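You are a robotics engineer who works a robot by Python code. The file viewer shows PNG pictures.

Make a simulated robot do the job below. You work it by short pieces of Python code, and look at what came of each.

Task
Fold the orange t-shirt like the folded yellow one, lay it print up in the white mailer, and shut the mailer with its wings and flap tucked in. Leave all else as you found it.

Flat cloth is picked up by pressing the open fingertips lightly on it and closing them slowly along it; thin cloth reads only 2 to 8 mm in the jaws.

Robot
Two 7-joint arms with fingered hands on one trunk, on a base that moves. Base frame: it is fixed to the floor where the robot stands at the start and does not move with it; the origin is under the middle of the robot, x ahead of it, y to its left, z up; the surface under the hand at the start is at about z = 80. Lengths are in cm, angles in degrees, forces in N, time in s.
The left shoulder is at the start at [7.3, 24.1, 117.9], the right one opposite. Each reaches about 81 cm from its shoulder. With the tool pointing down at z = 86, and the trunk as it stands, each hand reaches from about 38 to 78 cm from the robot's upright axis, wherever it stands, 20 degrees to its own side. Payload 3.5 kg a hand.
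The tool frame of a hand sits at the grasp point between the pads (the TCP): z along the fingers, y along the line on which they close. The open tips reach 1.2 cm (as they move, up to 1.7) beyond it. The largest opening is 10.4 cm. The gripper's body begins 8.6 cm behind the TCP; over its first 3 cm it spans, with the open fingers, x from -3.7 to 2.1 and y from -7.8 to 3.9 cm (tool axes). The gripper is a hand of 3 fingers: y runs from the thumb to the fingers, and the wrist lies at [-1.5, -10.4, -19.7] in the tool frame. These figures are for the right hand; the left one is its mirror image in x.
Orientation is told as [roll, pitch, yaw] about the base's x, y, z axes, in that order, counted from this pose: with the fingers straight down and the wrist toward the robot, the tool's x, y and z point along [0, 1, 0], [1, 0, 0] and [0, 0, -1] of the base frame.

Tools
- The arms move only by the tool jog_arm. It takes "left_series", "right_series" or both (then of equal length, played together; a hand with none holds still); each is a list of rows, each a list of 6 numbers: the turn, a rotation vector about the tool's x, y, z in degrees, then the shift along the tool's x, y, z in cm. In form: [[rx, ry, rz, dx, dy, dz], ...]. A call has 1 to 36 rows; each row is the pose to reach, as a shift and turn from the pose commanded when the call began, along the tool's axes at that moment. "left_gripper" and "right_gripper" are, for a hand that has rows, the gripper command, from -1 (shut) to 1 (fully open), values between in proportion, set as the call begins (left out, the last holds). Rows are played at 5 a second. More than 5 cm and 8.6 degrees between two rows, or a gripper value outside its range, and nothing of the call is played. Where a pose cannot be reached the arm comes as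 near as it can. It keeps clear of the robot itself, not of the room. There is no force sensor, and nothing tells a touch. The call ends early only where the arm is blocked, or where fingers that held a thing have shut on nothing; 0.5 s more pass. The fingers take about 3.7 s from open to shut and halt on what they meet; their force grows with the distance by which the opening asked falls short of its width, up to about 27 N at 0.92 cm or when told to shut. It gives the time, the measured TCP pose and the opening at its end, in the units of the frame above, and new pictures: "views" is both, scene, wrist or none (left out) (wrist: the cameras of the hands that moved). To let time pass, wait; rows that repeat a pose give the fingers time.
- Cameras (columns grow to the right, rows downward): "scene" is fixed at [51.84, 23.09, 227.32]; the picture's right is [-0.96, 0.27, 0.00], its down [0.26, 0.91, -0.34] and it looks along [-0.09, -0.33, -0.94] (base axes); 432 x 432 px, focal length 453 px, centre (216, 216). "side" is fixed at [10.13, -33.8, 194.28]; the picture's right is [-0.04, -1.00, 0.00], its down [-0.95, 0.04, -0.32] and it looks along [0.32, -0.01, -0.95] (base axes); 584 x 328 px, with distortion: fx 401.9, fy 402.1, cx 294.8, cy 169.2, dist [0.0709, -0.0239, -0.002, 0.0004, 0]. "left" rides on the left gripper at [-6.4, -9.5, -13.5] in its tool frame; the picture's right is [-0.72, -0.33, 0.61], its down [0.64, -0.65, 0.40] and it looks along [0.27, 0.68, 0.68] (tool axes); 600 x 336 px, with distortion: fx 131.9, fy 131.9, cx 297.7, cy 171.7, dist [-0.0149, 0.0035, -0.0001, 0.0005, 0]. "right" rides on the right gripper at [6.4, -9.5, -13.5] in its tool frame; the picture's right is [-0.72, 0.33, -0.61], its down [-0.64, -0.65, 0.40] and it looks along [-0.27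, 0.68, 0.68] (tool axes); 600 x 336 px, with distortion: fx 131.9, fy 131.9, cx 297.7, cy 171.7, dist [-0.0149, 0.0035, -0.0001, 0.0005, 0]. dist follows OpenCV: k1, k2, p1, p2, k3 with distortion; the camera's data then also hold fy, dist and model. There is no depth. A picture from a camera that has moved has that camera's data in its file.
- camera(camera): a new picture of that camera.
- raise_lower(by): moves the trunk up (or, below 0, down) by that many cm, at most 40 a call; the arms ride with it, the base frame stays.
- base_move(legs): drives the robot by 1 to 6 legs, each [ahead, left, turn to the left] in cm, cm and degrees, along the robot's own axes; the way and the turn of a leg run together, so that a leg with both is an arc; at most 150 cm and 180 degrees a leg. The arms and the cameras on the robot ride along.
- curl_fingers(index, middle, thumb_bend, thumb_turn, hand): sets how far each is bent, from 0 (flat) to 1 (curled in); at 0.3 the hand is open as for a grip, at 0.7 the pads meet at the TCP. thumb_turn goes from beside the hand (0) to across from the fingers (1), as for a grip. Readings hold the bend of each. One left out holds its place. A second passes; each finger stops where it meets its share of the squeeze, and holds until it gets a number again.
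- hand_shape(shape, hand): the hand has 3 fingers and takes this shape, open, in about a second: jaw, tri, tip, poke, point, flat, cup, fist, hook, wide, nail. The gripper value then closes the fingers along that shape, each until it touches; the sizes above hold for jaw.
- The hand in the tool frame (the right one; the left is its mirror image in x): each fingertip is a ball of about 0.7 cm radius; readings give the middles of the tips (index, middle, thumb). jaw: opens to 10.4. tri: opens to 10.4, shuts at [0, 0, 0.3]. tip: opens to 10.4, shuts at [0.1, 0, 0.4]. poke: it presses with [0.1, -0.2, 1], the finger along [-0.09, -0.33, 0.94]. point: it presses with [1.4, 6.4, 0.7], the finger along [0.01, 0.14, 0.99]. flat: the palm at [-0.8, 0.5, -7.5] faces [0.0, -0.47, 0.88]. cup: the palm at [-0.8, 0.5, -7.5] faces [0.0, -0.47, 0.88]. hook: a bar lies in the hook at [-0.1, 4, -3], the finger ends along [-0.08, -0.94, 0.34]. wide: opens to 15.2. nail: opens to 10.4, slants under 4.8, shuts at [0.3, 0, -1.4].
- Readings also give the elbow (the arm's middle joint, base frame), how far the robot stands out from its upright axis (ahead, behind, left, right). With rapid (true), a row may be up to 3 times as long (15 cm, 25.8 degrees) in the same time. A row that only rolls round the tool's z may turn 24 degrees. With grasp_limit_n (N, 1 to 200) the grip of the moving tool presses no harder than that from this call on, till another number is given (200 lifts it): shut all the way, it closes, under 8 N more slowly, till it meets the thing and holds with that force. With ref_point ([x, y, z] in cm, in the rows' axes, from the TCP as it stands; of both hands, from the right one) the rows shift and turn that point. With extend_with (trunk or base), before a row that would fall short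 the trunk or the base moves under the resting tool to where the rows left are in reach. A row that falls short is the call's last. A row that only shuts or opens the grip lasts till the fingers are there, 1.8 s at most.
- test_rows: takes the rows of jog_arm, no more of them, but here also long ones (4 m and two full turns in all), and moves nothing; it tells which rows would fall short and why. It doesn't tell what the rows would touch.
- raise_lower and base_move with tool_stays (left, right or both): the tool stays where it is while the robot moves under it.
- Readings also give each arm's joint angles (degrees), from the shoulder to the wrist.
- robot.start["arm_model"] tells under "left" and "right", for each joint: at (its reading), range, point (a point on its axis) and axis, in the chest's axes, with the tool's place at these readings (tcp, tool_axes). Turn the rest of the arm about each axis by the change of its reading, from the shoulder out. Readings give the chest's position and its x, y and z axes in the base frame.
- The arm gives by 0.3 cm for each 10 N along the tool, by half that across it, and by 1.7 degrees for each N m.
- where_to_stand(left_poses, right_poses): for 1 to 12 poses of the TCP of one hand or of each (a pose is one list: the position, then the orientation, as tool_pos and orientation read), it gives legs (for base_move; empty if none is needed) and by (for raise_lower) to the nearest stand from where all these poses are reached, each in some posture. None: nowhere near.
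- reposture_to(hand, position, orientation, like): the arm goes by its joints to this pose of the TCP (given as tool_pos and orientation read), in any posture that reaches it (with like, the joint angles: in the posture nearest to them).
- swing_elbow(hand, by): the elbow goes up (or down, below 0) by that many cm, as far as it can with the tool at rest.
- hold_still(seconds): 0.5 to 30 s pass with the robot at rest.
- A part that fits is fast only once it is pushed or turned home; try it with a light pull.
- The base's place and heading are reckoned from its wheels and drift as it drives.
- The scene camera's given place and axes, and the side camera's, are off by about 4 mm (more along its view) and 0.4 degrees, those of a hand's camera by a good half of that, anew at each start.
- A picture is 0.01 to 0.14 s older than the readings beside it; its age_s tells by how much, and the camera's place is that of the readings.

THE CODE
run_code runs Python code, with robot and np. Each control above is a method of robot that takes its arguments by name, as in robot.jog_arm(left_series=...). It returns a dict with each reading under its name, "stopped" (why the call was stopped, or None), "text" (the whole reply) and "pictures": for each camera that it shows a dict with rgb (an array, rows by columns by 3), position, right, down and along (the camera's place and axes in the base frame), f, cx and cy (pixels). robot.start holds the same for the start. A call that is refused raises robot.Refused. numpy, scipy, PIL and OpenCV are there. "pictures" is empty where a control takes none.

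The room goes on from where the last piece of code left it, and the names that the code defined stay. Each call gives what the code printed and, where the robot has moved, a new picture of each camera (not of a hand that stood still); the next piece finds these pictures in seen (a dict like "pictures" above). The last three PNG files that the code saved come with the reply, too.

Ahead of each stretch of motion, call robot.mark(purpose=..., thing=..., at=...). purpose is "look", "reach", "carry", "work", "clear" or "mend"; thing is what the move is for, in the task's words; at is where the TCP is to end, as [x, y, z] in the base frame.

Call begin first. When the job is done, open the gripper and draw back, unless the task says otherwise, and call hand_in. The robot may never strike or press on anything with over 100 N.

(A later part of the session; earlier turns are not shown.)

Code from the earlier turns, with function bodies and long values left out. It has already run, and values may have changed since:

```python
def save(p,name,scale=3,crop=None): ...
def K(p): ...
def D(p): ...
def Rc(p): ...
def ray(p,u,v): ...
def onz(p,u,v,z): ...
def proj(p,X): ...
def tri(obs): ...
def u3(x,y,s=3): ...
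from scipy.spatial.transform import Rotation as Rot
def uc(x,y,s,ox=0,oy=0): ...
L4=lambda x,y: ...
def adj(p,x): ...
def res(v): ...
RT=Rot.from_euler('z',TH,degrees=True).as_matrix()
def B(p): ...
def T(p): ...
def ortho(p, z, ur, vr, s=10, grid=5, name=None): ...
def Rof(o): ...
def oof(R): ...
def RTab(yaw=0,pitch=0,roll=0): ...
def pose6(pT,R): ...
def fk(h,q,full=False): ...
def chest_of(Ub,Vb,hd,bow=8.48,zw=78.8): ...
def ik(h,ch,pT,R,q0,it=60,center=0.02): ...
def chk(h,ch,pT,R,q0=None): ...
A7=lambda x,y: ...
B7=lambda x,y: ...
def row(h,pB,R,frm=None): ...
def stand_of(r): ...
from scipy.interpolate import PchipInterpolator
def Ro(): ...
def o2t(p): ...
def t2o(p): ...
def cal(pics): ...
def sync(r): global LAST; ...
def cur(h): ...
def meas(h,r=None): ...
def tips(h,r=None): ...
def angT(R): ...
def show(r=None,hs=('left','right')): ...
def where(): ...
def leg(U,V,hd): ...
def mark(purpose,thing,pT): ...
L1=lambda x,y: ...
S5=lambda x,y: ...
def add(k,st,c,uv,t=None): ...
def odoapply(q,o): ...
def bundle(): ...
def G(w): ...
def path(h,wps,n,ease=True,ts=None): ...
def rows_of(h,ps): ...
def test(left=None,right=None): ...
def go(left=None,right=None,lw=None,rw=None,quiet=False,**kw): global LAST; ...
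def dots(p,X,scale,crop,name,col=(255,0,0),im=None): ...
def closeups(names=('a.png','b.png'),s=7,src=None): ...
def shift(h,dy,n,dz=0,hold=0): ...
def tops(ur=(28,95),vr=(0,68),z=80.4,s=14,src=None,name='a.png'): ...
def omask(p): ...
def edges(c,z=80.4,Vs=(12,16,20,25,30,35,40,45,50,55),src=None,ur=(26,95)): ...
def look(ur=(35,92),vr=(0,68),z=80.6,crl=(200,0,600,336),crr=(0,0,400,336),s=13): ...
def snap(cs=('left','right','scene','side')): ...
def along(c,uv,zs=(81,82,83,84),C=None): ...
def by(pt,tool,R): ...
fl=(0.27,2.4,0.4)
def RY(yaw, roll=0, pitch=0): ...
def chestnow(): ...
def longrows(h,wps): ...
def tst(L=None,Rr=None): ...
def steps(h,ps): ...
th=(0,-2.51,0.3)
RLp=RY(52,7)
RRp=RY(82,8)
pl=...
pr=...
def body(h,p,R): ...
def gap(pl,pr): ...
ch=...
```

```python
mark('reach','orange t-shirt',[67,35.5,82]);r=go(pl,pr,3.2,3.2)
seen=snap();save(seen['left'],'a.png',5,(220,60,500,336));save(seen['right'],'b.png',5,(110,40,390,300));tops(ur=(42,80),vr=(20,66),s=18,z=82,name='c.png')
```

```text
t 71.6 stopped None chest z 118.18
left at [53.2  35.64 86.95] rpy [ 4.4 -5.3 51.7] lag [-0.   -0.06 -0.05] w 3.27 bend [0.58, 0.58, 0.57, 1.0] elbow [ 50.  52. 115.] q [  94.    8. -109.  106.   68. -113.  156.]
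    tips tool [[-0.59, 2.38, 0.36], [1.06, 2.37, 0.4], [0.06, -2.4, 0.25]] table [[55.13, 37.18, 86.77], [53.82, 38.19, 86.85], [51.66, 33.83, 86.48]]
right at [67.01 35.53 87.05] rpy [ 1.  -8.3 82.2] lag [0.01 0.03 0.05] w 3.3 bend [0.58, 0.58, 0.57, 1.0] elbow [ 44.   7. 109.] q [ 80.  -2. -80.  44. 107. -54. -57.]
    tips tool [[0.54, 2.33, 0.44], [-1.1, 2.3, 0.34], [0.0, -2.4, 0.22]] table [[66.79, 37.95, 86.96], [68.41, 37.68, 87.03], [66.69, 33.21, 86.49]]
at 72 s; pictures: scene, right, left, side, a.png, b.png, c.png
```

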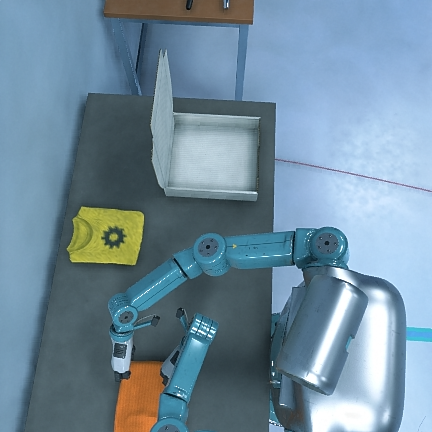

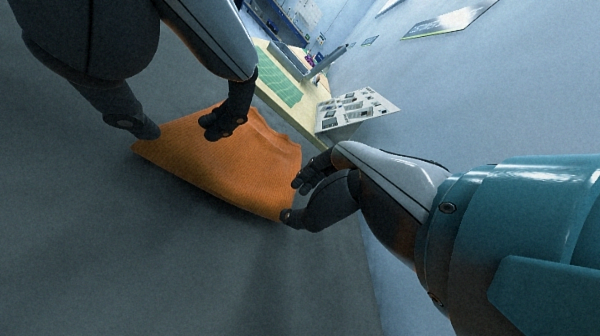

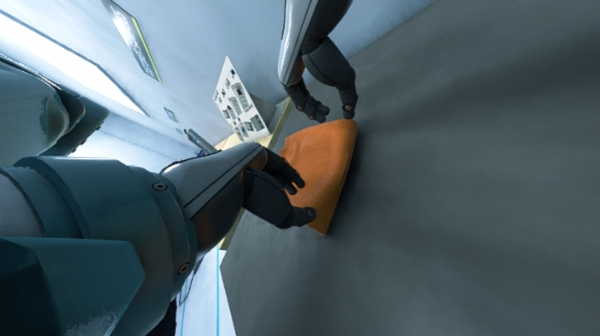

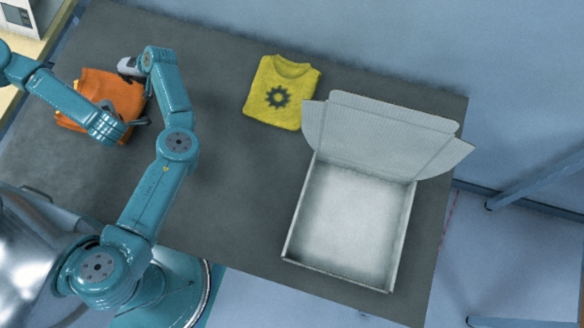

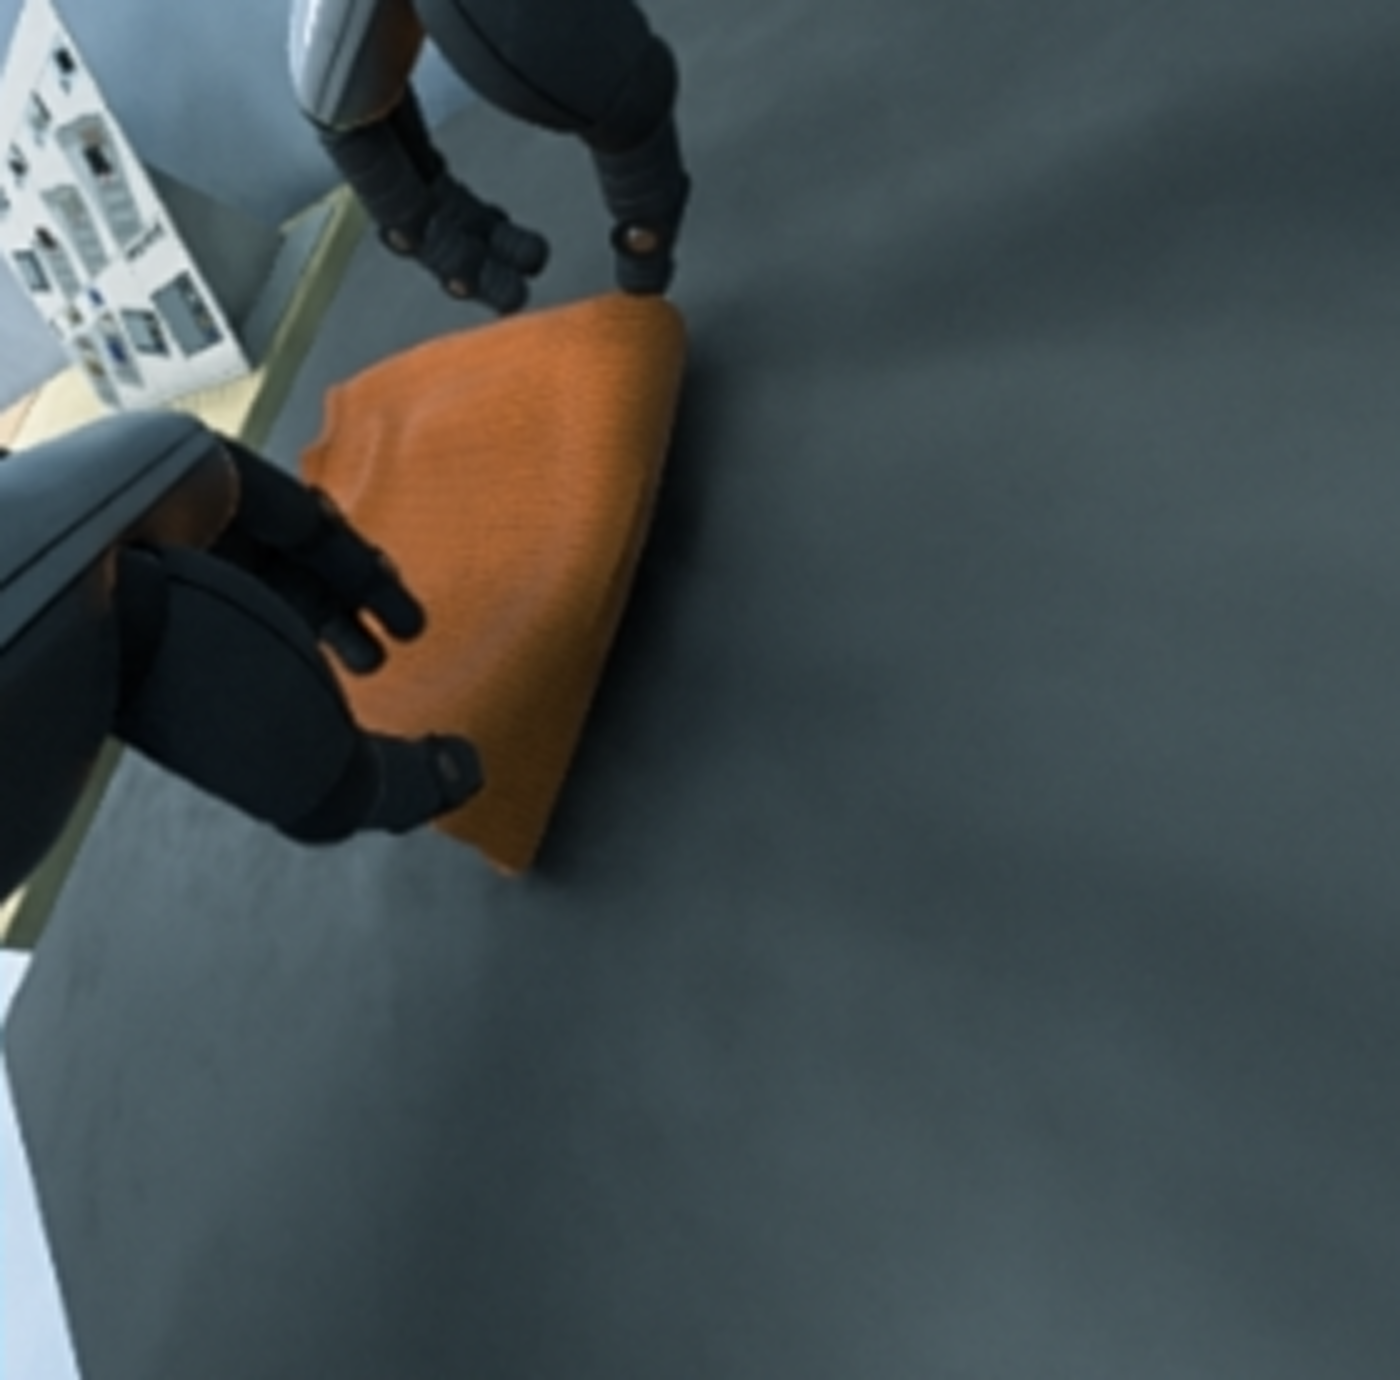

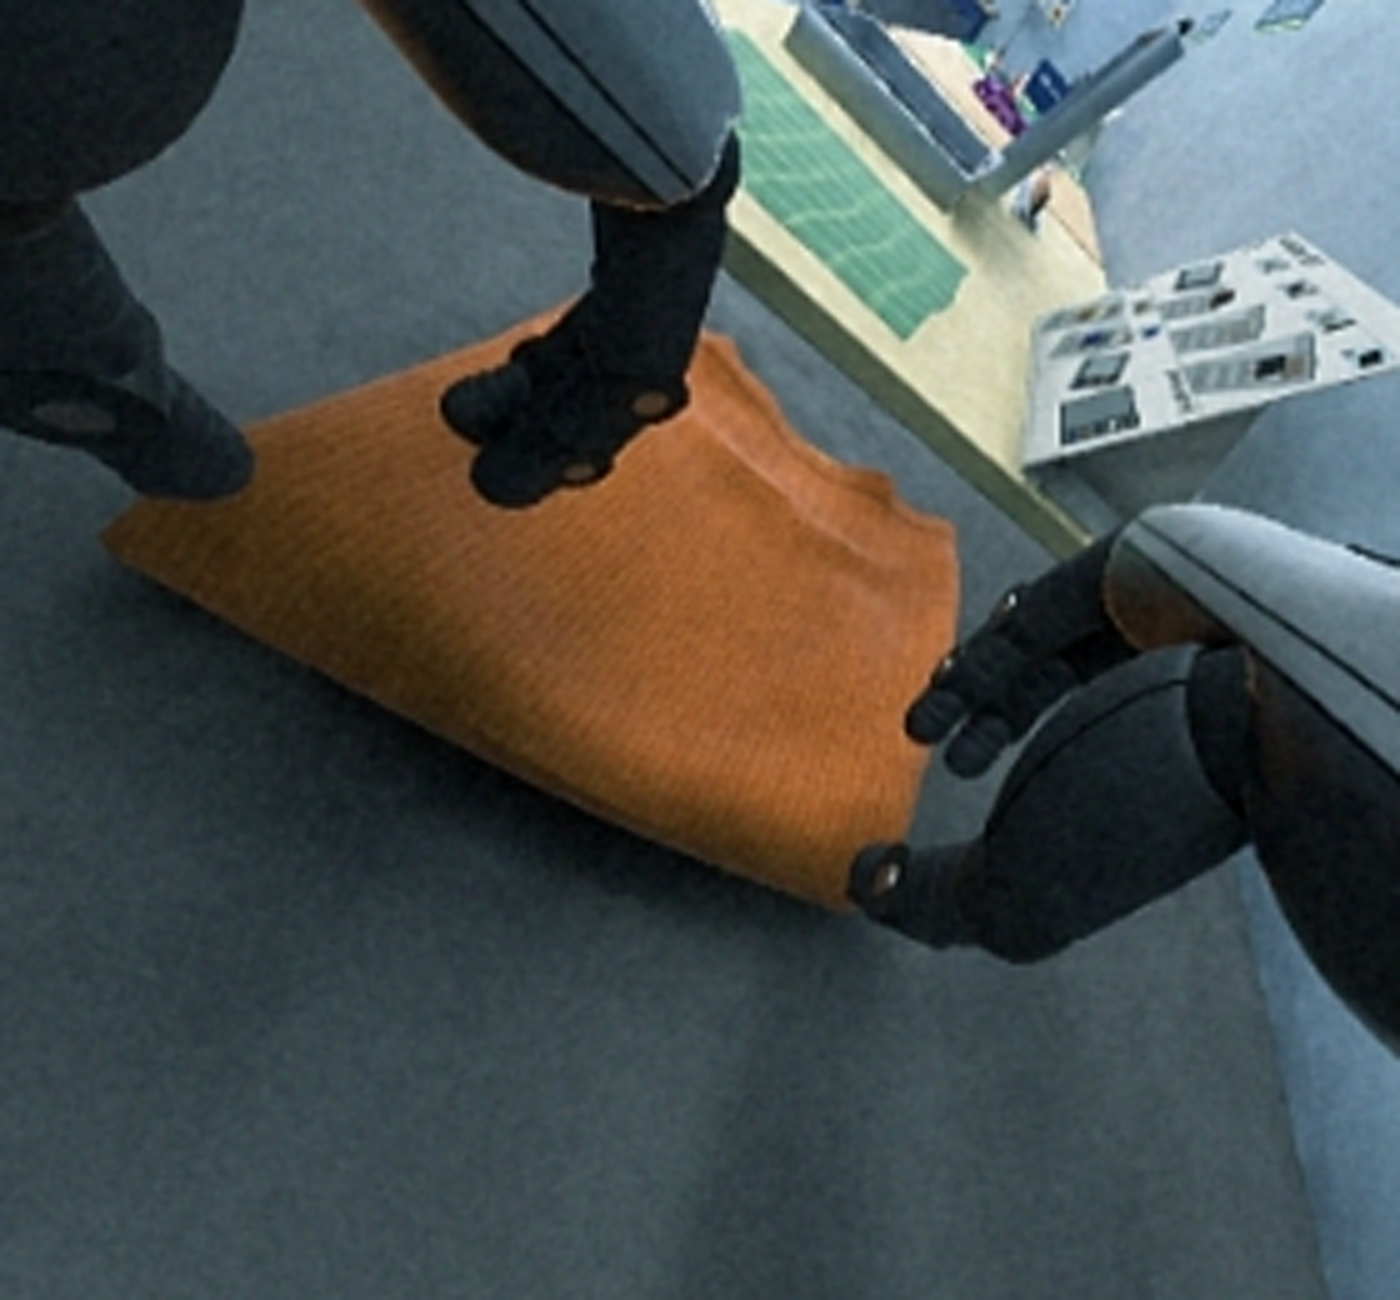

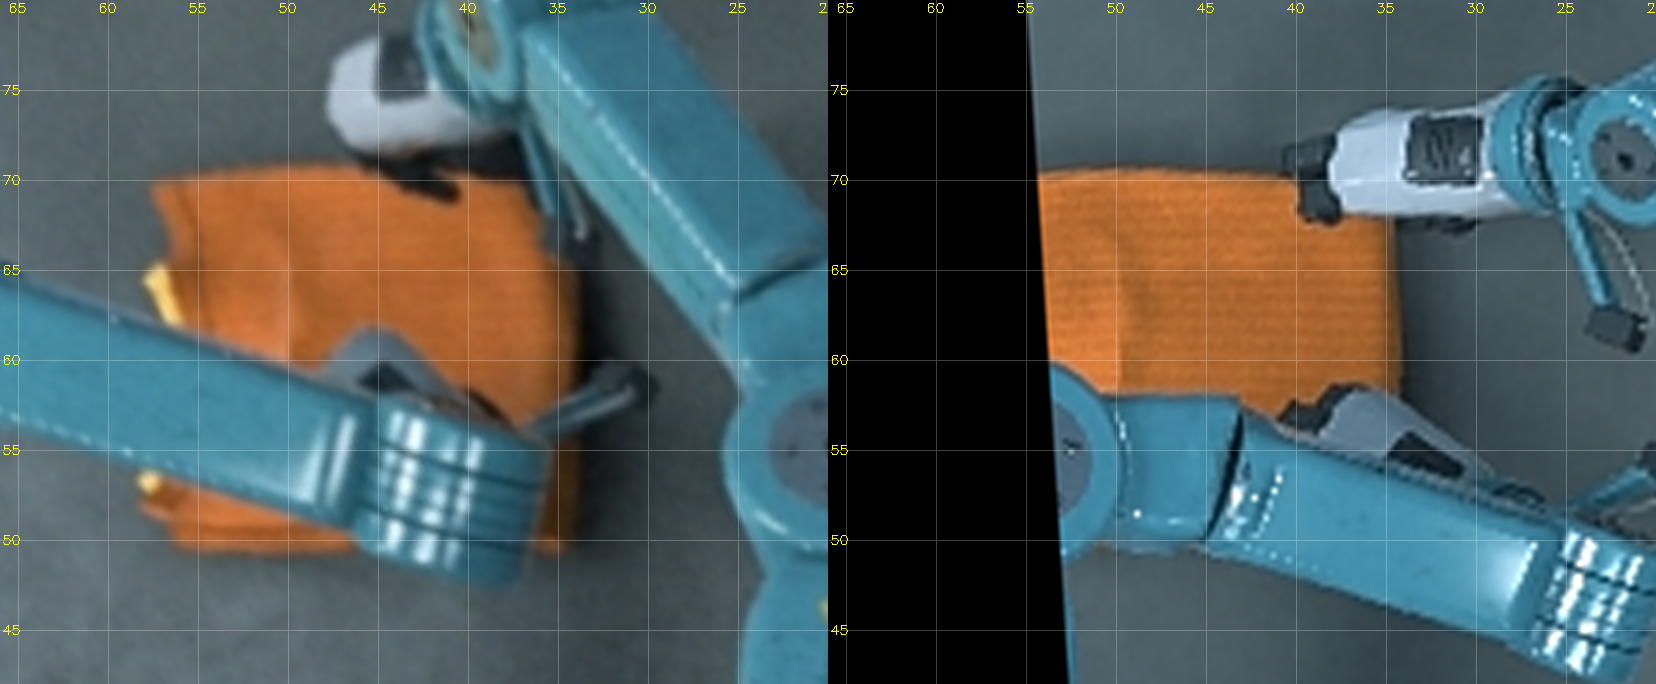

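```python
C=cal(seen)
def tr(*o):
    X,e=tri([(C[c],*uv) for c,uv in o]);return T(X),e
A=lambda x,y:uc(x,y,5,220,60);Bq=lambda x,y:uc(x,y,5,110,40)
print('near corner',tr(('left',A(520,877)),('right',Bq(100,540))))
for uv in((850,912),(700,860),(500,765),(300,660),(150,575)): along('right',Bq(*uv),zs=(80.5,81,81.5,82,83),C=C)
for uv in((530,870),(570,760),(630,600),(680,400),(683,320),(630,293)): along('left',A(*uv),zs=(80.5,81,81.5,82,83,84),C=C)
```

```text
near corner (array([49.36, 34.63, 81.05]), [0.11, 0.11])
right [279.6 222. ] [[69.4, 35.0, 80.5], [69.2, 34.8, 81.0], [68.9, 34.5, 81.5], [68.6, 34.2, 82.0], [68.1, 33.7, 83.0]]
right [249.6 211.6] [[64.2, 34.4, 80.5], [64.0, 34.1, 81.0], [63.9, 33.9, 81.5], [63.8, 33.6, 82.0], [63.5, 33.1, 83.0]]
right [209.6 192.6] [[58.3, 34.3, 80.5], [58.3, 34.0, 81.0], [58.4, 33.8, 81.5], [58.4, 33.5, 82.0], [58.5, 33.0, 83.0]]
right [169.6 171.6] [[53.4, 34.4, 80.5], [53.6, 34.1, 81.0], [53.8, 33.9, 81.5], [53.9, 33.6, 82.0], [54.2, 33.1, 83.0]]
right [139.6 154.6] [[50.2, 34.6, 80.5], [50.5, 34.3, 81.0], [50.7, 34.1, 81.5], [51.0, 33.8, 82.0], [51.5, 33.3, 83.0]]
left [325.6 233.6] [[49.5, 34.9, 80.5], [49.6, 34.5, 81.0], [49.7, 34.2, 81.5], [49.8, 33.9, 82.0], [49.9, 33.2, 83.0], [50.1, 32.6, 84.0]]
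left [333.6 211.6] [[53.0, 34.7, 80.5], [53.0, 34.4, 81.0], [53.0, 34.1, 81.5], [53.0, 33.7, 82.0], [53.0, 33.1, 83.0], [52.9, 32.4, 84.0]]
left [345.6 179.6] [[58.5, 34.4, 80.5], [58.3, 34.1, 81.0], [58.2, 33.7, 81.5], [58.0, 33.4, 82.0], [57.7, 32.8, 83.0], [57.3, 32.2, 84.0]]
left [355.6 139.6] [[66.1, 34.8, 80.5], [65.8, 34.5, 81.0], [65.4, 34.2, 81.5], [65.0, 33.8, 82.0], [64.3, 33.2, 83.0], [63.6, 32.5, 84.0]]
left [356.2 123.6] [[69.8, 35.7, 80.5], [69.3, 35.4, 81.0], [68.9, 35.0, 81.5], [68.4, 34.7, 82.0], [67.4, 34.0, 83.0], [66.5, 33.3, 84.0]]
left [345.6 118.2] [[71.9, 38.6, 80.5], [71.3, 38.2, 81.0], [70.8, 37.7, 81.5], [70.3, 37.3, 82.0], [69.3, 36.5, 83.0], [68.2, 35.6, 84.0]]
at 72 s; pictures: none, as the robot has not moved
```

```python
RLp=RY(52,7);RRp=RY(82,8)
pl=path('left',[([53.0,35.0,83.5],RLp),([53.0,35.0,81.35],RLp)],7)
pr=path('right',[([66.9,35.3,83.5],RRp),([66.9,35.3,81.35],RRp)],7)
if test(pl,pr):
    r=go(pl,pr,3.7,3.7)
    seen=snap();save(seen['left'],'a.png',7,(240,90,420,270));save(seen['right'],'b.png',5,(90,60,370,290))
```

```text
['every row is in reach']
t 73.4 stopped None chest z 118.12
left at [53.05 34.98 81.57] rpy [ 4.2 -5.8 51.8] lag [ 0.05 -0.02  0.22] w 3.75 bend [0.57, 0.56, 0.56, 1.0] elbow [ 50.  50. 112.] q [  90.    4. -116.  100.   65. -107.  158.]
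    tips tool [[-0.61, 2.46, 0.36], [1.16, 2.5, 0.25], [0.05, -2.75, 0.33]] table [[55.05, 36.58, 81.42], [53.68, 37.68, 81.66], [51.32, 32.91, 80.97]]
right at [66.88 35.35 81.63] rpy [ 0.9 -8.1 82.2] lag [-0.02  0.05  0.28] w 3.75 bend [0.56, 0.56, 0.55, 1.0] elbow [ 43.   9. 107.] q [ 75.  -7. -78.  33. 108. -53. -66.]
    tips tool [[0.62, 2.44, 0.44], [-1.07, 2.45, 0.41], [0.0, -2.51, 0.34]] table [[66.6, 37.89, 81.55], [68.27, 37.67, 81.55], [66.54, 32.94, 80.94]]
at 73 s; pictures: scene, right, left, side, a.png, b.png
```

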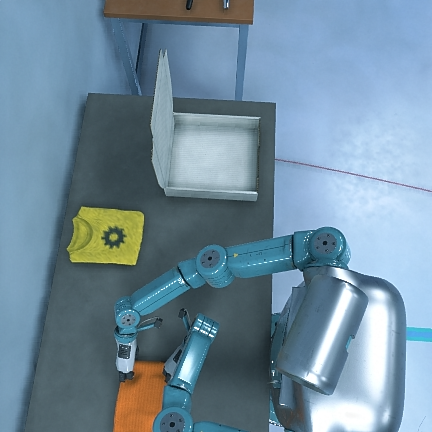

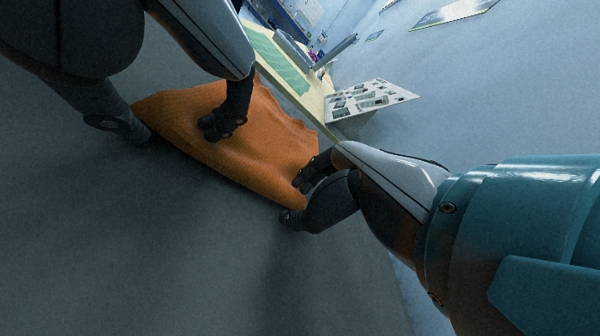

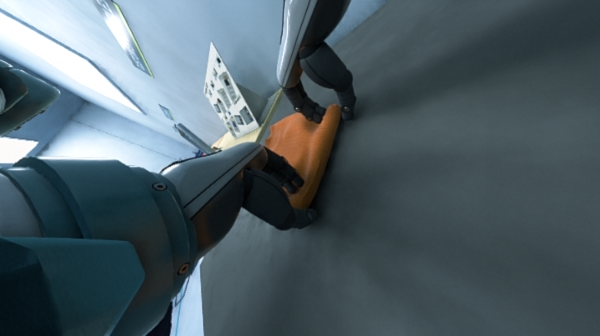

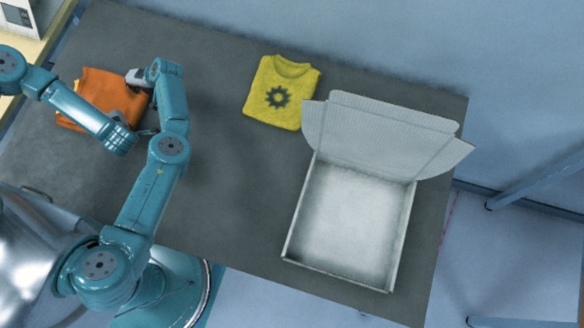

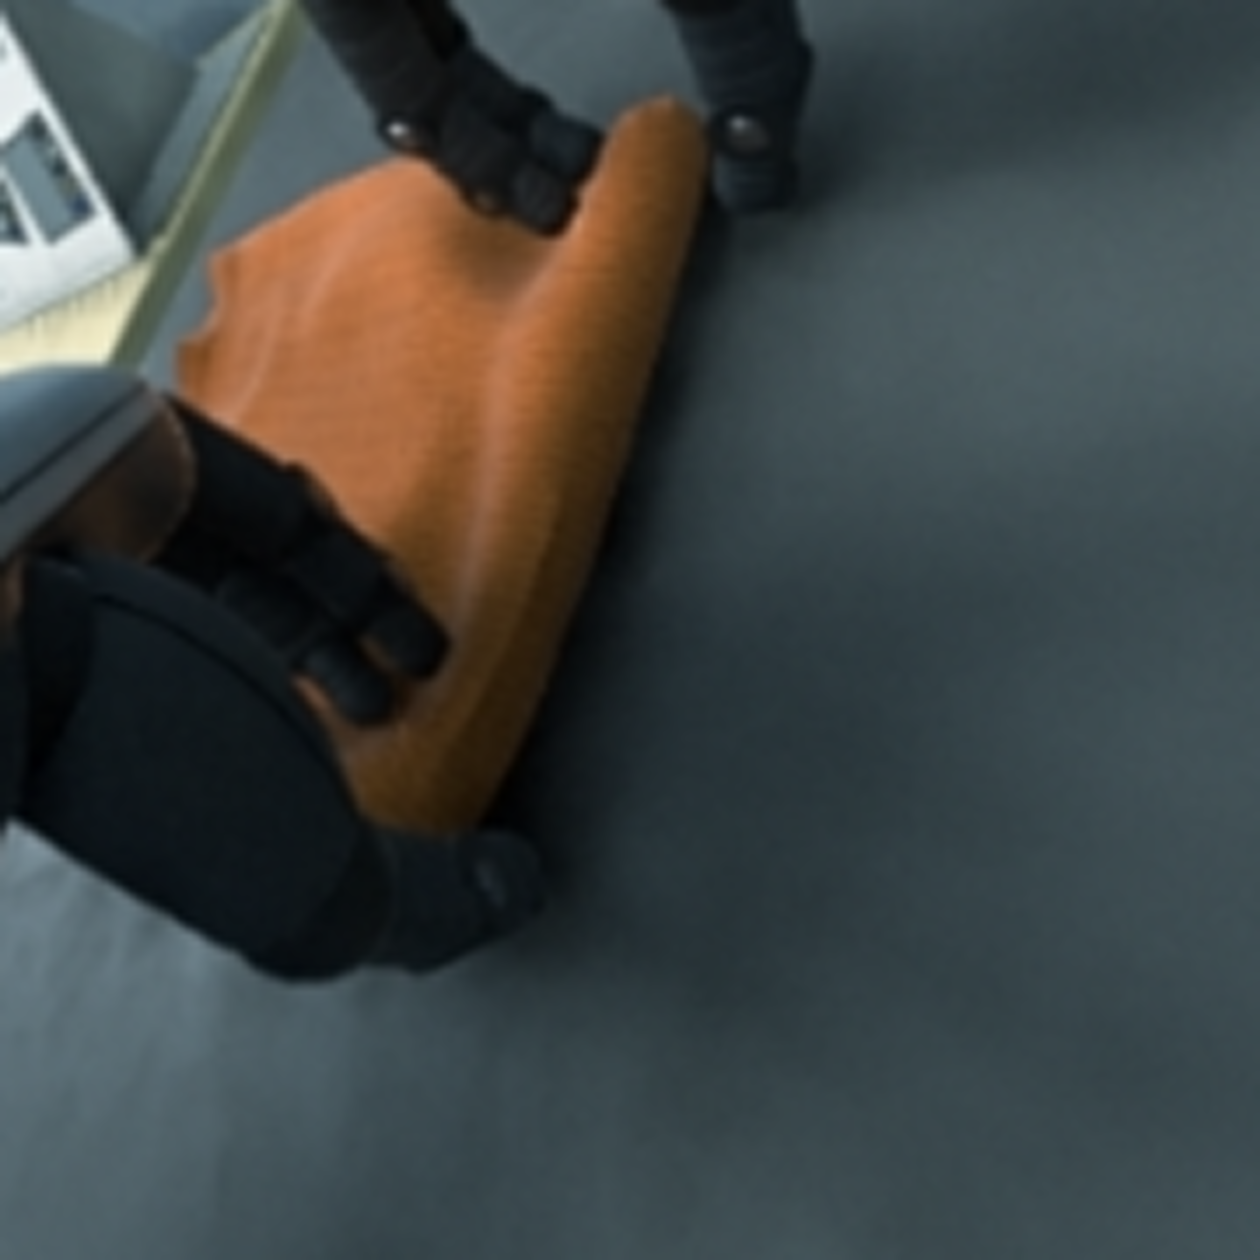

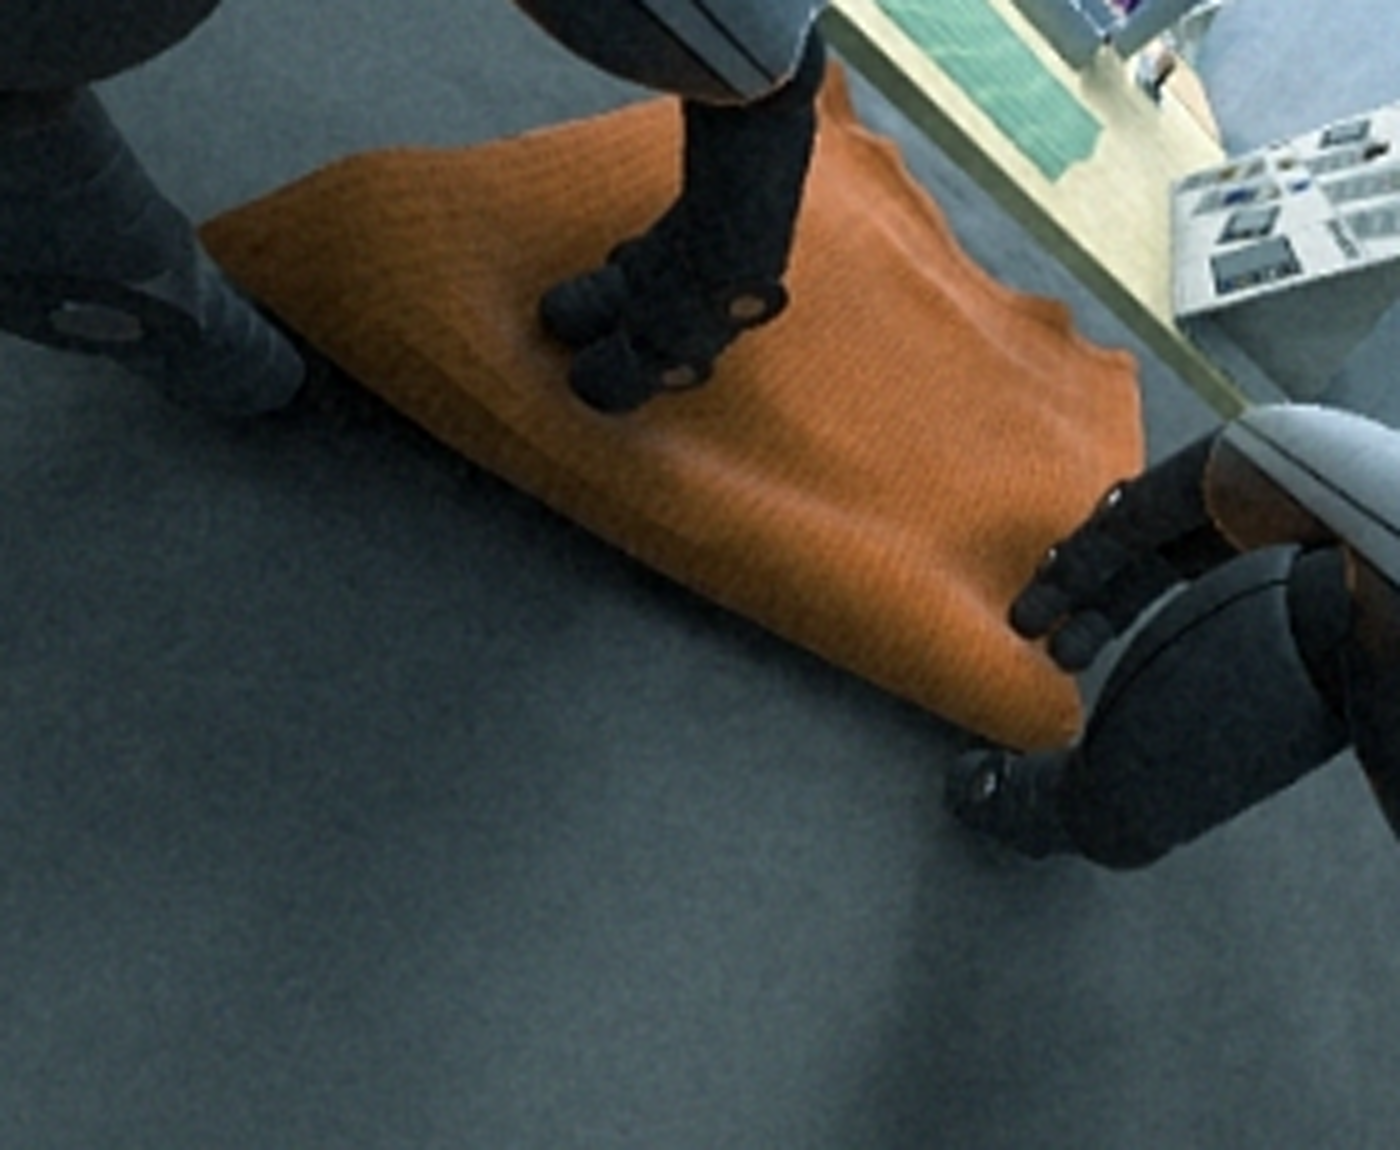

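```python
r=go(shift('left',1.3,5,-0.05,3),shift('right',1.3,5,-0.05,3),0,0)
seen=snap();save(seen['left'],'a.png',7,(240,90,420,270));save(seen['right'],'b.png',5,(90,60,370,290))
```

```text
t 75.5 stopped None chest z 118.11
left at [53.91 36.05 81.77] rpy [ 4.1 -5.9 51.8] lag [0.11 0.04 0.35] w 0.0 bend [0.7, 0.7, 0.7, 1.0] elbow [ 50.  51. 113.] q [  91.    6. -116.  100.   64. -106.  157.]
    tips tool [[-0.43, 0.59, 0.47], [1.2, 0.59, 0.42], [-0.04, -1.13, 0.44]] table [[54.61, 36.31, 81.33], [53.33, 37.3, 81.5], [53.25, 35.2, 81.21]]
right at [67.13 36.66 81.85] rpy [ 0.8 -8.1 82.2] lag [0.04 0.08 0.37] w 0.06 bend [0.7, 0.7, 0.69, 1.0] elbow [ 43.  11. 107.] q [ 76. -11. -77.  27. 108. -54. -69.]
    tips tool [[0.59, 0.58, 0.41], [-1.09, 0.65, 0.42], [-0.04, -1.27, 0.38]] table [[66.62, 37.36, 81.53], [68.3, 37.21, 81.51], [67.0, 35.46, 81.29]]
at 77 s; pictures: scene, right, left, side, a.png, b.png
```

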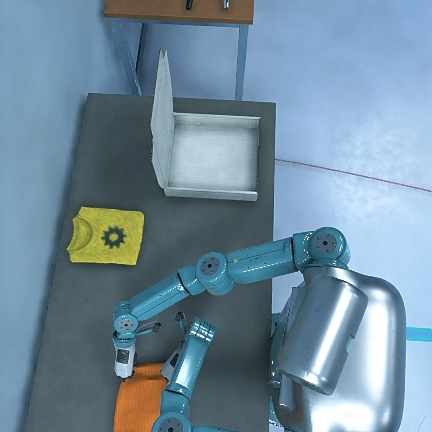

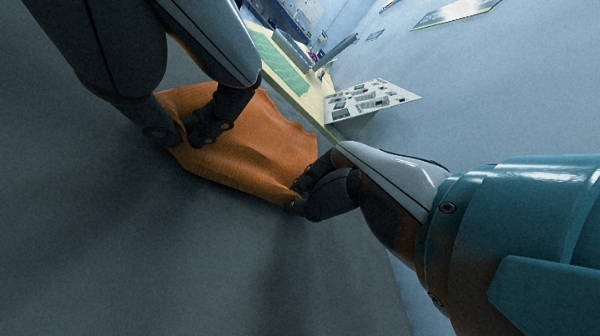

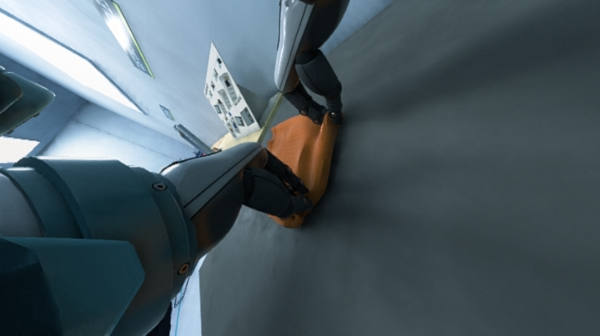

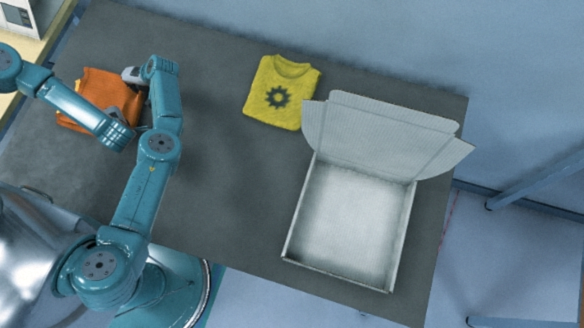

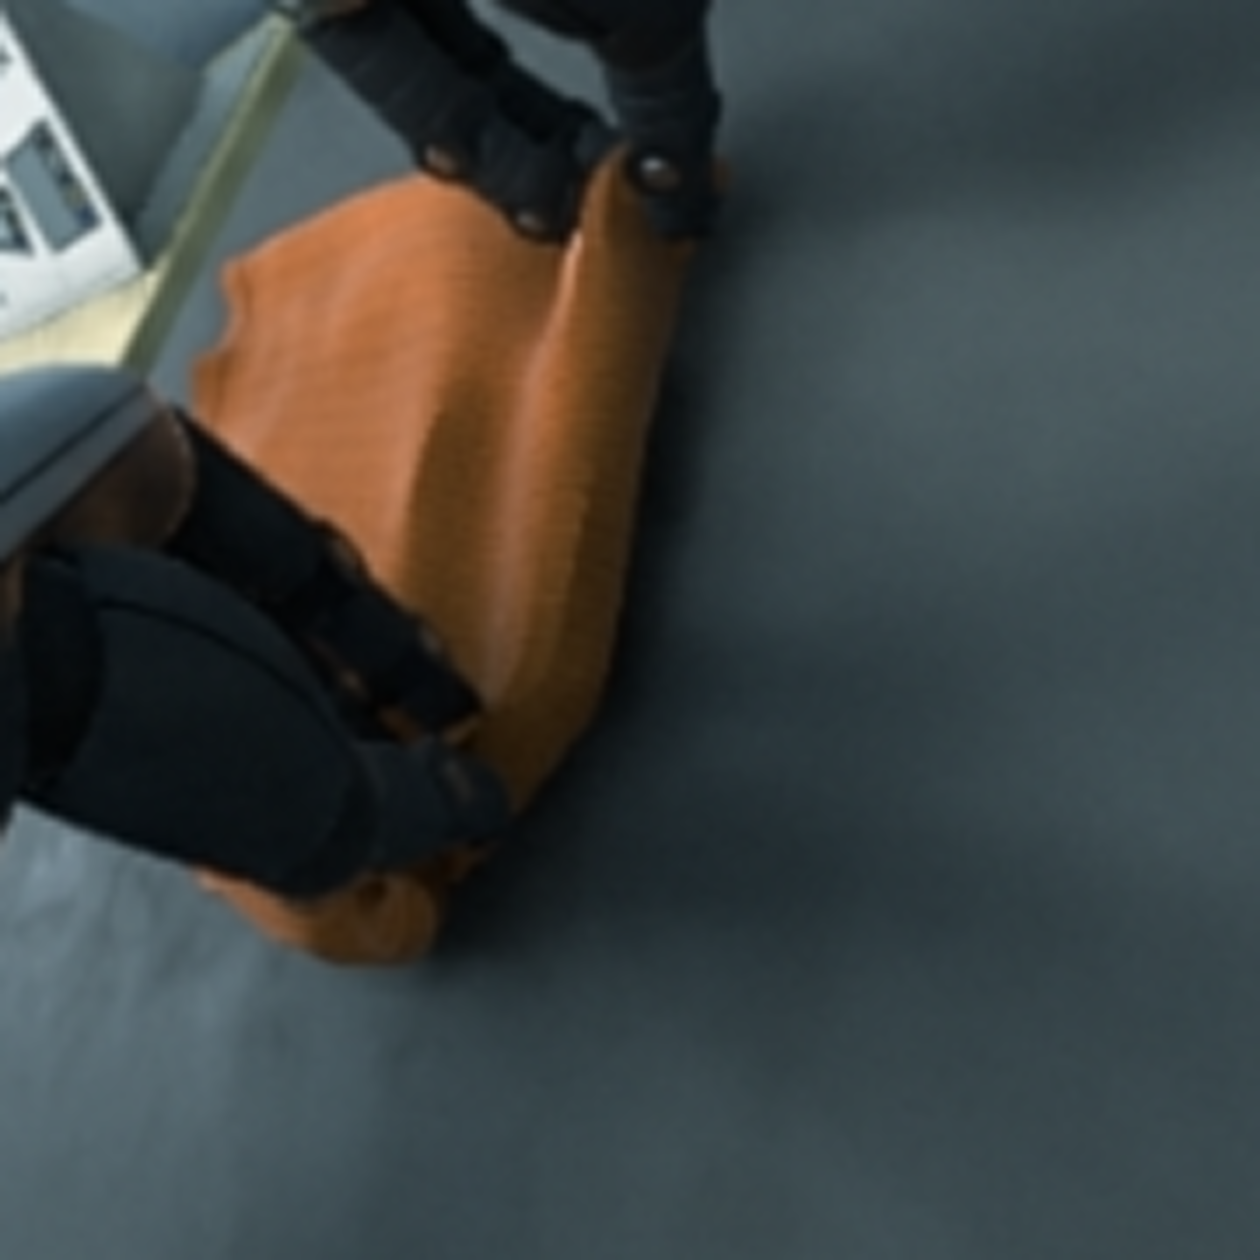

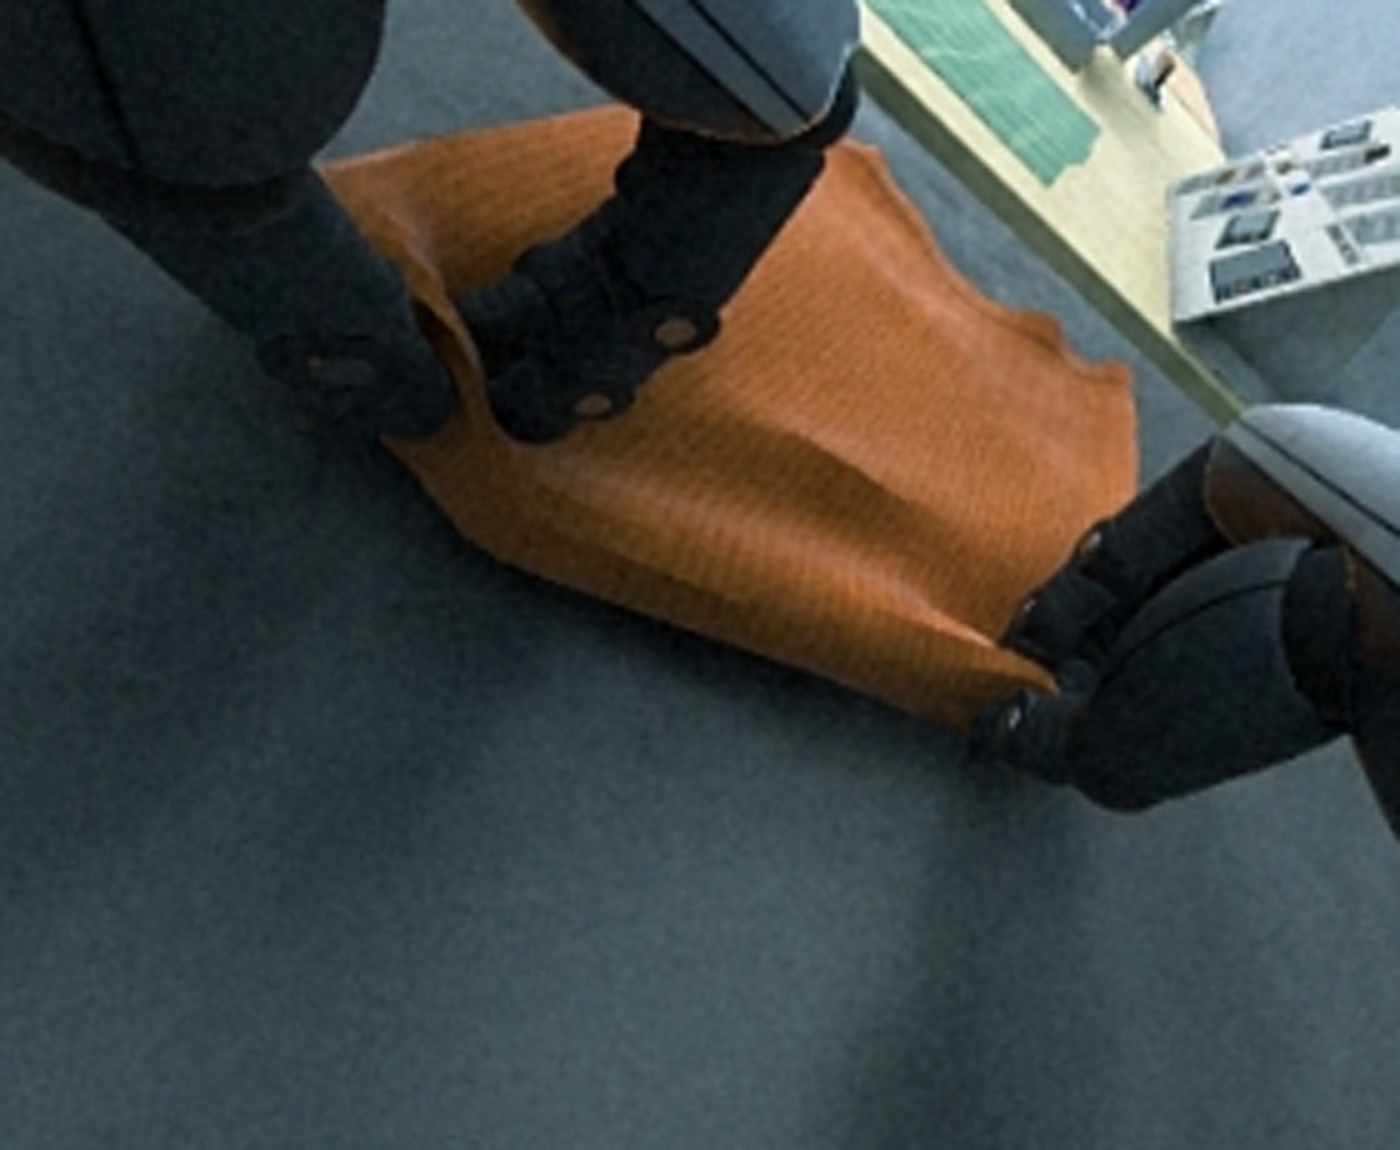

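```python
pL,_=cur('left');pR,_=cur('right');c0=(pL+pR)/2;dL=pL-c0;dR=pR-c0;print(c0,dL,dR)
dL[2]=dR[2]=0
def pair(c,psi,tau,yl=52,yr=82):
    Z=Rot.from_euler('z',psi,degrees=True).as_matrix()
    return [(np.array(c)+Z@d,RT@Z@RT.T@RY(y,tau)) for d,y in((dL,yl),(dR,yr))]
def pairpath(keys,n,ts,start):
    A=np.array([start]+keys,float);f=PchipInterpolator(np.concatenate([[0],ts])/ts[-1],A);s=np.arange(1,n+1)/n;s=0.5*s+0.5*(3*s*s-2*s**3)
    ps=[pair(y[:3],*y[3:]) for y in f(s)];return [p[0] for p in ps],[p[1] for p in ps]
start=[*c0,0,7.5,52,82]
for psi1,psi2,tau in((-4,-20,14),(-8,-30,14),(-12,-38,16)):
    keys=[[60.3,37.5,89,psi1,11,50,82],[59,37,97,psi2,tau,48,82],[56.5,34,103,-60,17,50,82],[54,31,105,-90,18,52,82]]
    pl,pr=pairpath(keys,28,[1,2,3.2,4.4],start);print(steps('left',pl),steps('right',pr),gap(pl,pr).min());test(pl,pr)
```

```text
[60.44 36.3  81.45] [-6.64 -0.28 -0.03] [6.64 0.28 0.03]
(np.float64(1.64), np.float64(6.87)) (np.float64(1.85), np.float64(7.27)) 2.3
['left hand would fall short: row 19, 20, 21, 22, 23, 24, 25, 26, 27, 28 (row 19: joint 4 at its end (1 is at the shoulder); short by 0.5 cm and 5.0 degrees; the last pose is in reach with the trunk moved by 5.0 cm; with extend_with the robot looks for a place from which the rows are in reach)']
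(np.float64(1.66), np.float64(5.26)) (np.float64(1.77), np.float64(4.95)) 2.3
['left hand would fall short: row 19, 20, 21, 22, 23, 24, 25, 26, 27, 28 (row 19: joint 4 at its end (1 is at the shoulder); short by 0.6 cm and 4.0 degrees; the last pose is in reach with the trunk moved by 5.0 cm; with extend_with the robot looks for a place from which the rows are in reach)']
(np.float64(1.67), np.float64(6.12)) (np.float64(1.83), np.float64(5.68)) 2.3
['left hand would fall short: row 18, 19, 20, 21, 22, 23, 24, 25, 26, 27, 28 (row 18: joint 4 at its end (1 is at the shoulder); short by 0.7 cm and 2.0 degrees; the last pose is in reach with the trunk moved by 5.0 cm; with extend_with the robot looks for a place from which the rows are in reach)']
at 82 s; pictures: scene, side
```

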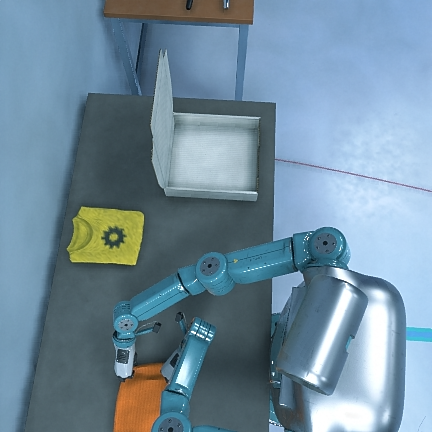

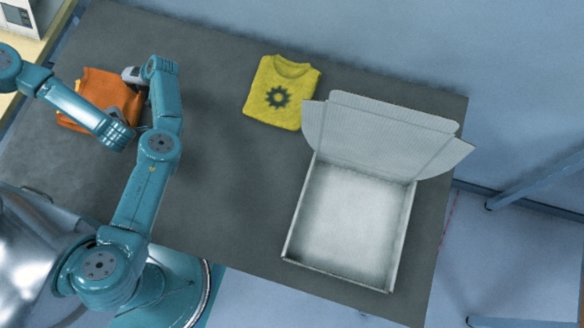

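```python
keys=[[60.4,37.5,89,-4,10,50,82],[60,37,97,-20,12,48,82],[59,33,103,-58,13,50,82],[57.5,28.5,105,-90,13,52,82]]
pl,pr=pairpath(keys,28,[1,2,3.2,4.4],start);print(steps('left',pl),steps('right',pr),gap(pl,pr).min())
if test(pl,pr):
    mark('carry','orange t-shirt',[56,-43,84]);r=go(pl,pr)
    seen=snap();save(seen['left'],'a.png',4,(230,60,530,336));save(seen['right'],'b.png',4,(70,60,370,336));save(seen['side'],'c.png',6,(30,30,260,230))
```

```text
(np.float64(1.62), np.float64(6.39)) (np.float64(1.83), np.float64(6.8)) 2.3
['every row is in reach']
t 88.3 stopped None chest z 118.15
left at [ 57.18  35.1  104.98] rpy [  8.3 -10.4 -38.8] lag [-0.04 -0.04 -0.02] w 0.0 bend [0.69, 0.71, 0.7, 1.0] elbow [ 43.  70. 130.] q [ 132.   42. -115.  134.   56.  -57.   73.]
    tips tool [[-0.56, 0.67, 0.53], [1.24, 0.38, 0.27], [-0.46, -0.99, 0.38]] table [[57.48, 34.24, 104.51], [58.28, 35.84, 104.96], [56.23, 35.35, 104.37]]
right at [ 57.8   21.9  105.05] rpy [  1.8 -12.9  -8. ] lag [0.02 0.04 0.05] w 0.0 bend [0.71, 0.69, 0.69, 1.0] elbow [ 42.  -6. 123.] q [110.  23. -92. 124.  51. -95. 102.]
    tips tool [[0.45, 0.45, 0.32], [-1.02, 0.92, 0.32], [-0.52, -1.01, 0.34]] table [[58.36, 22.28, 104.85], [58.62, 20.76, 104.91], [56.83, 21.52, 104.48]]
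at 90 s; pictures: scene, right, left, side, a.png, b.png, c.png
```

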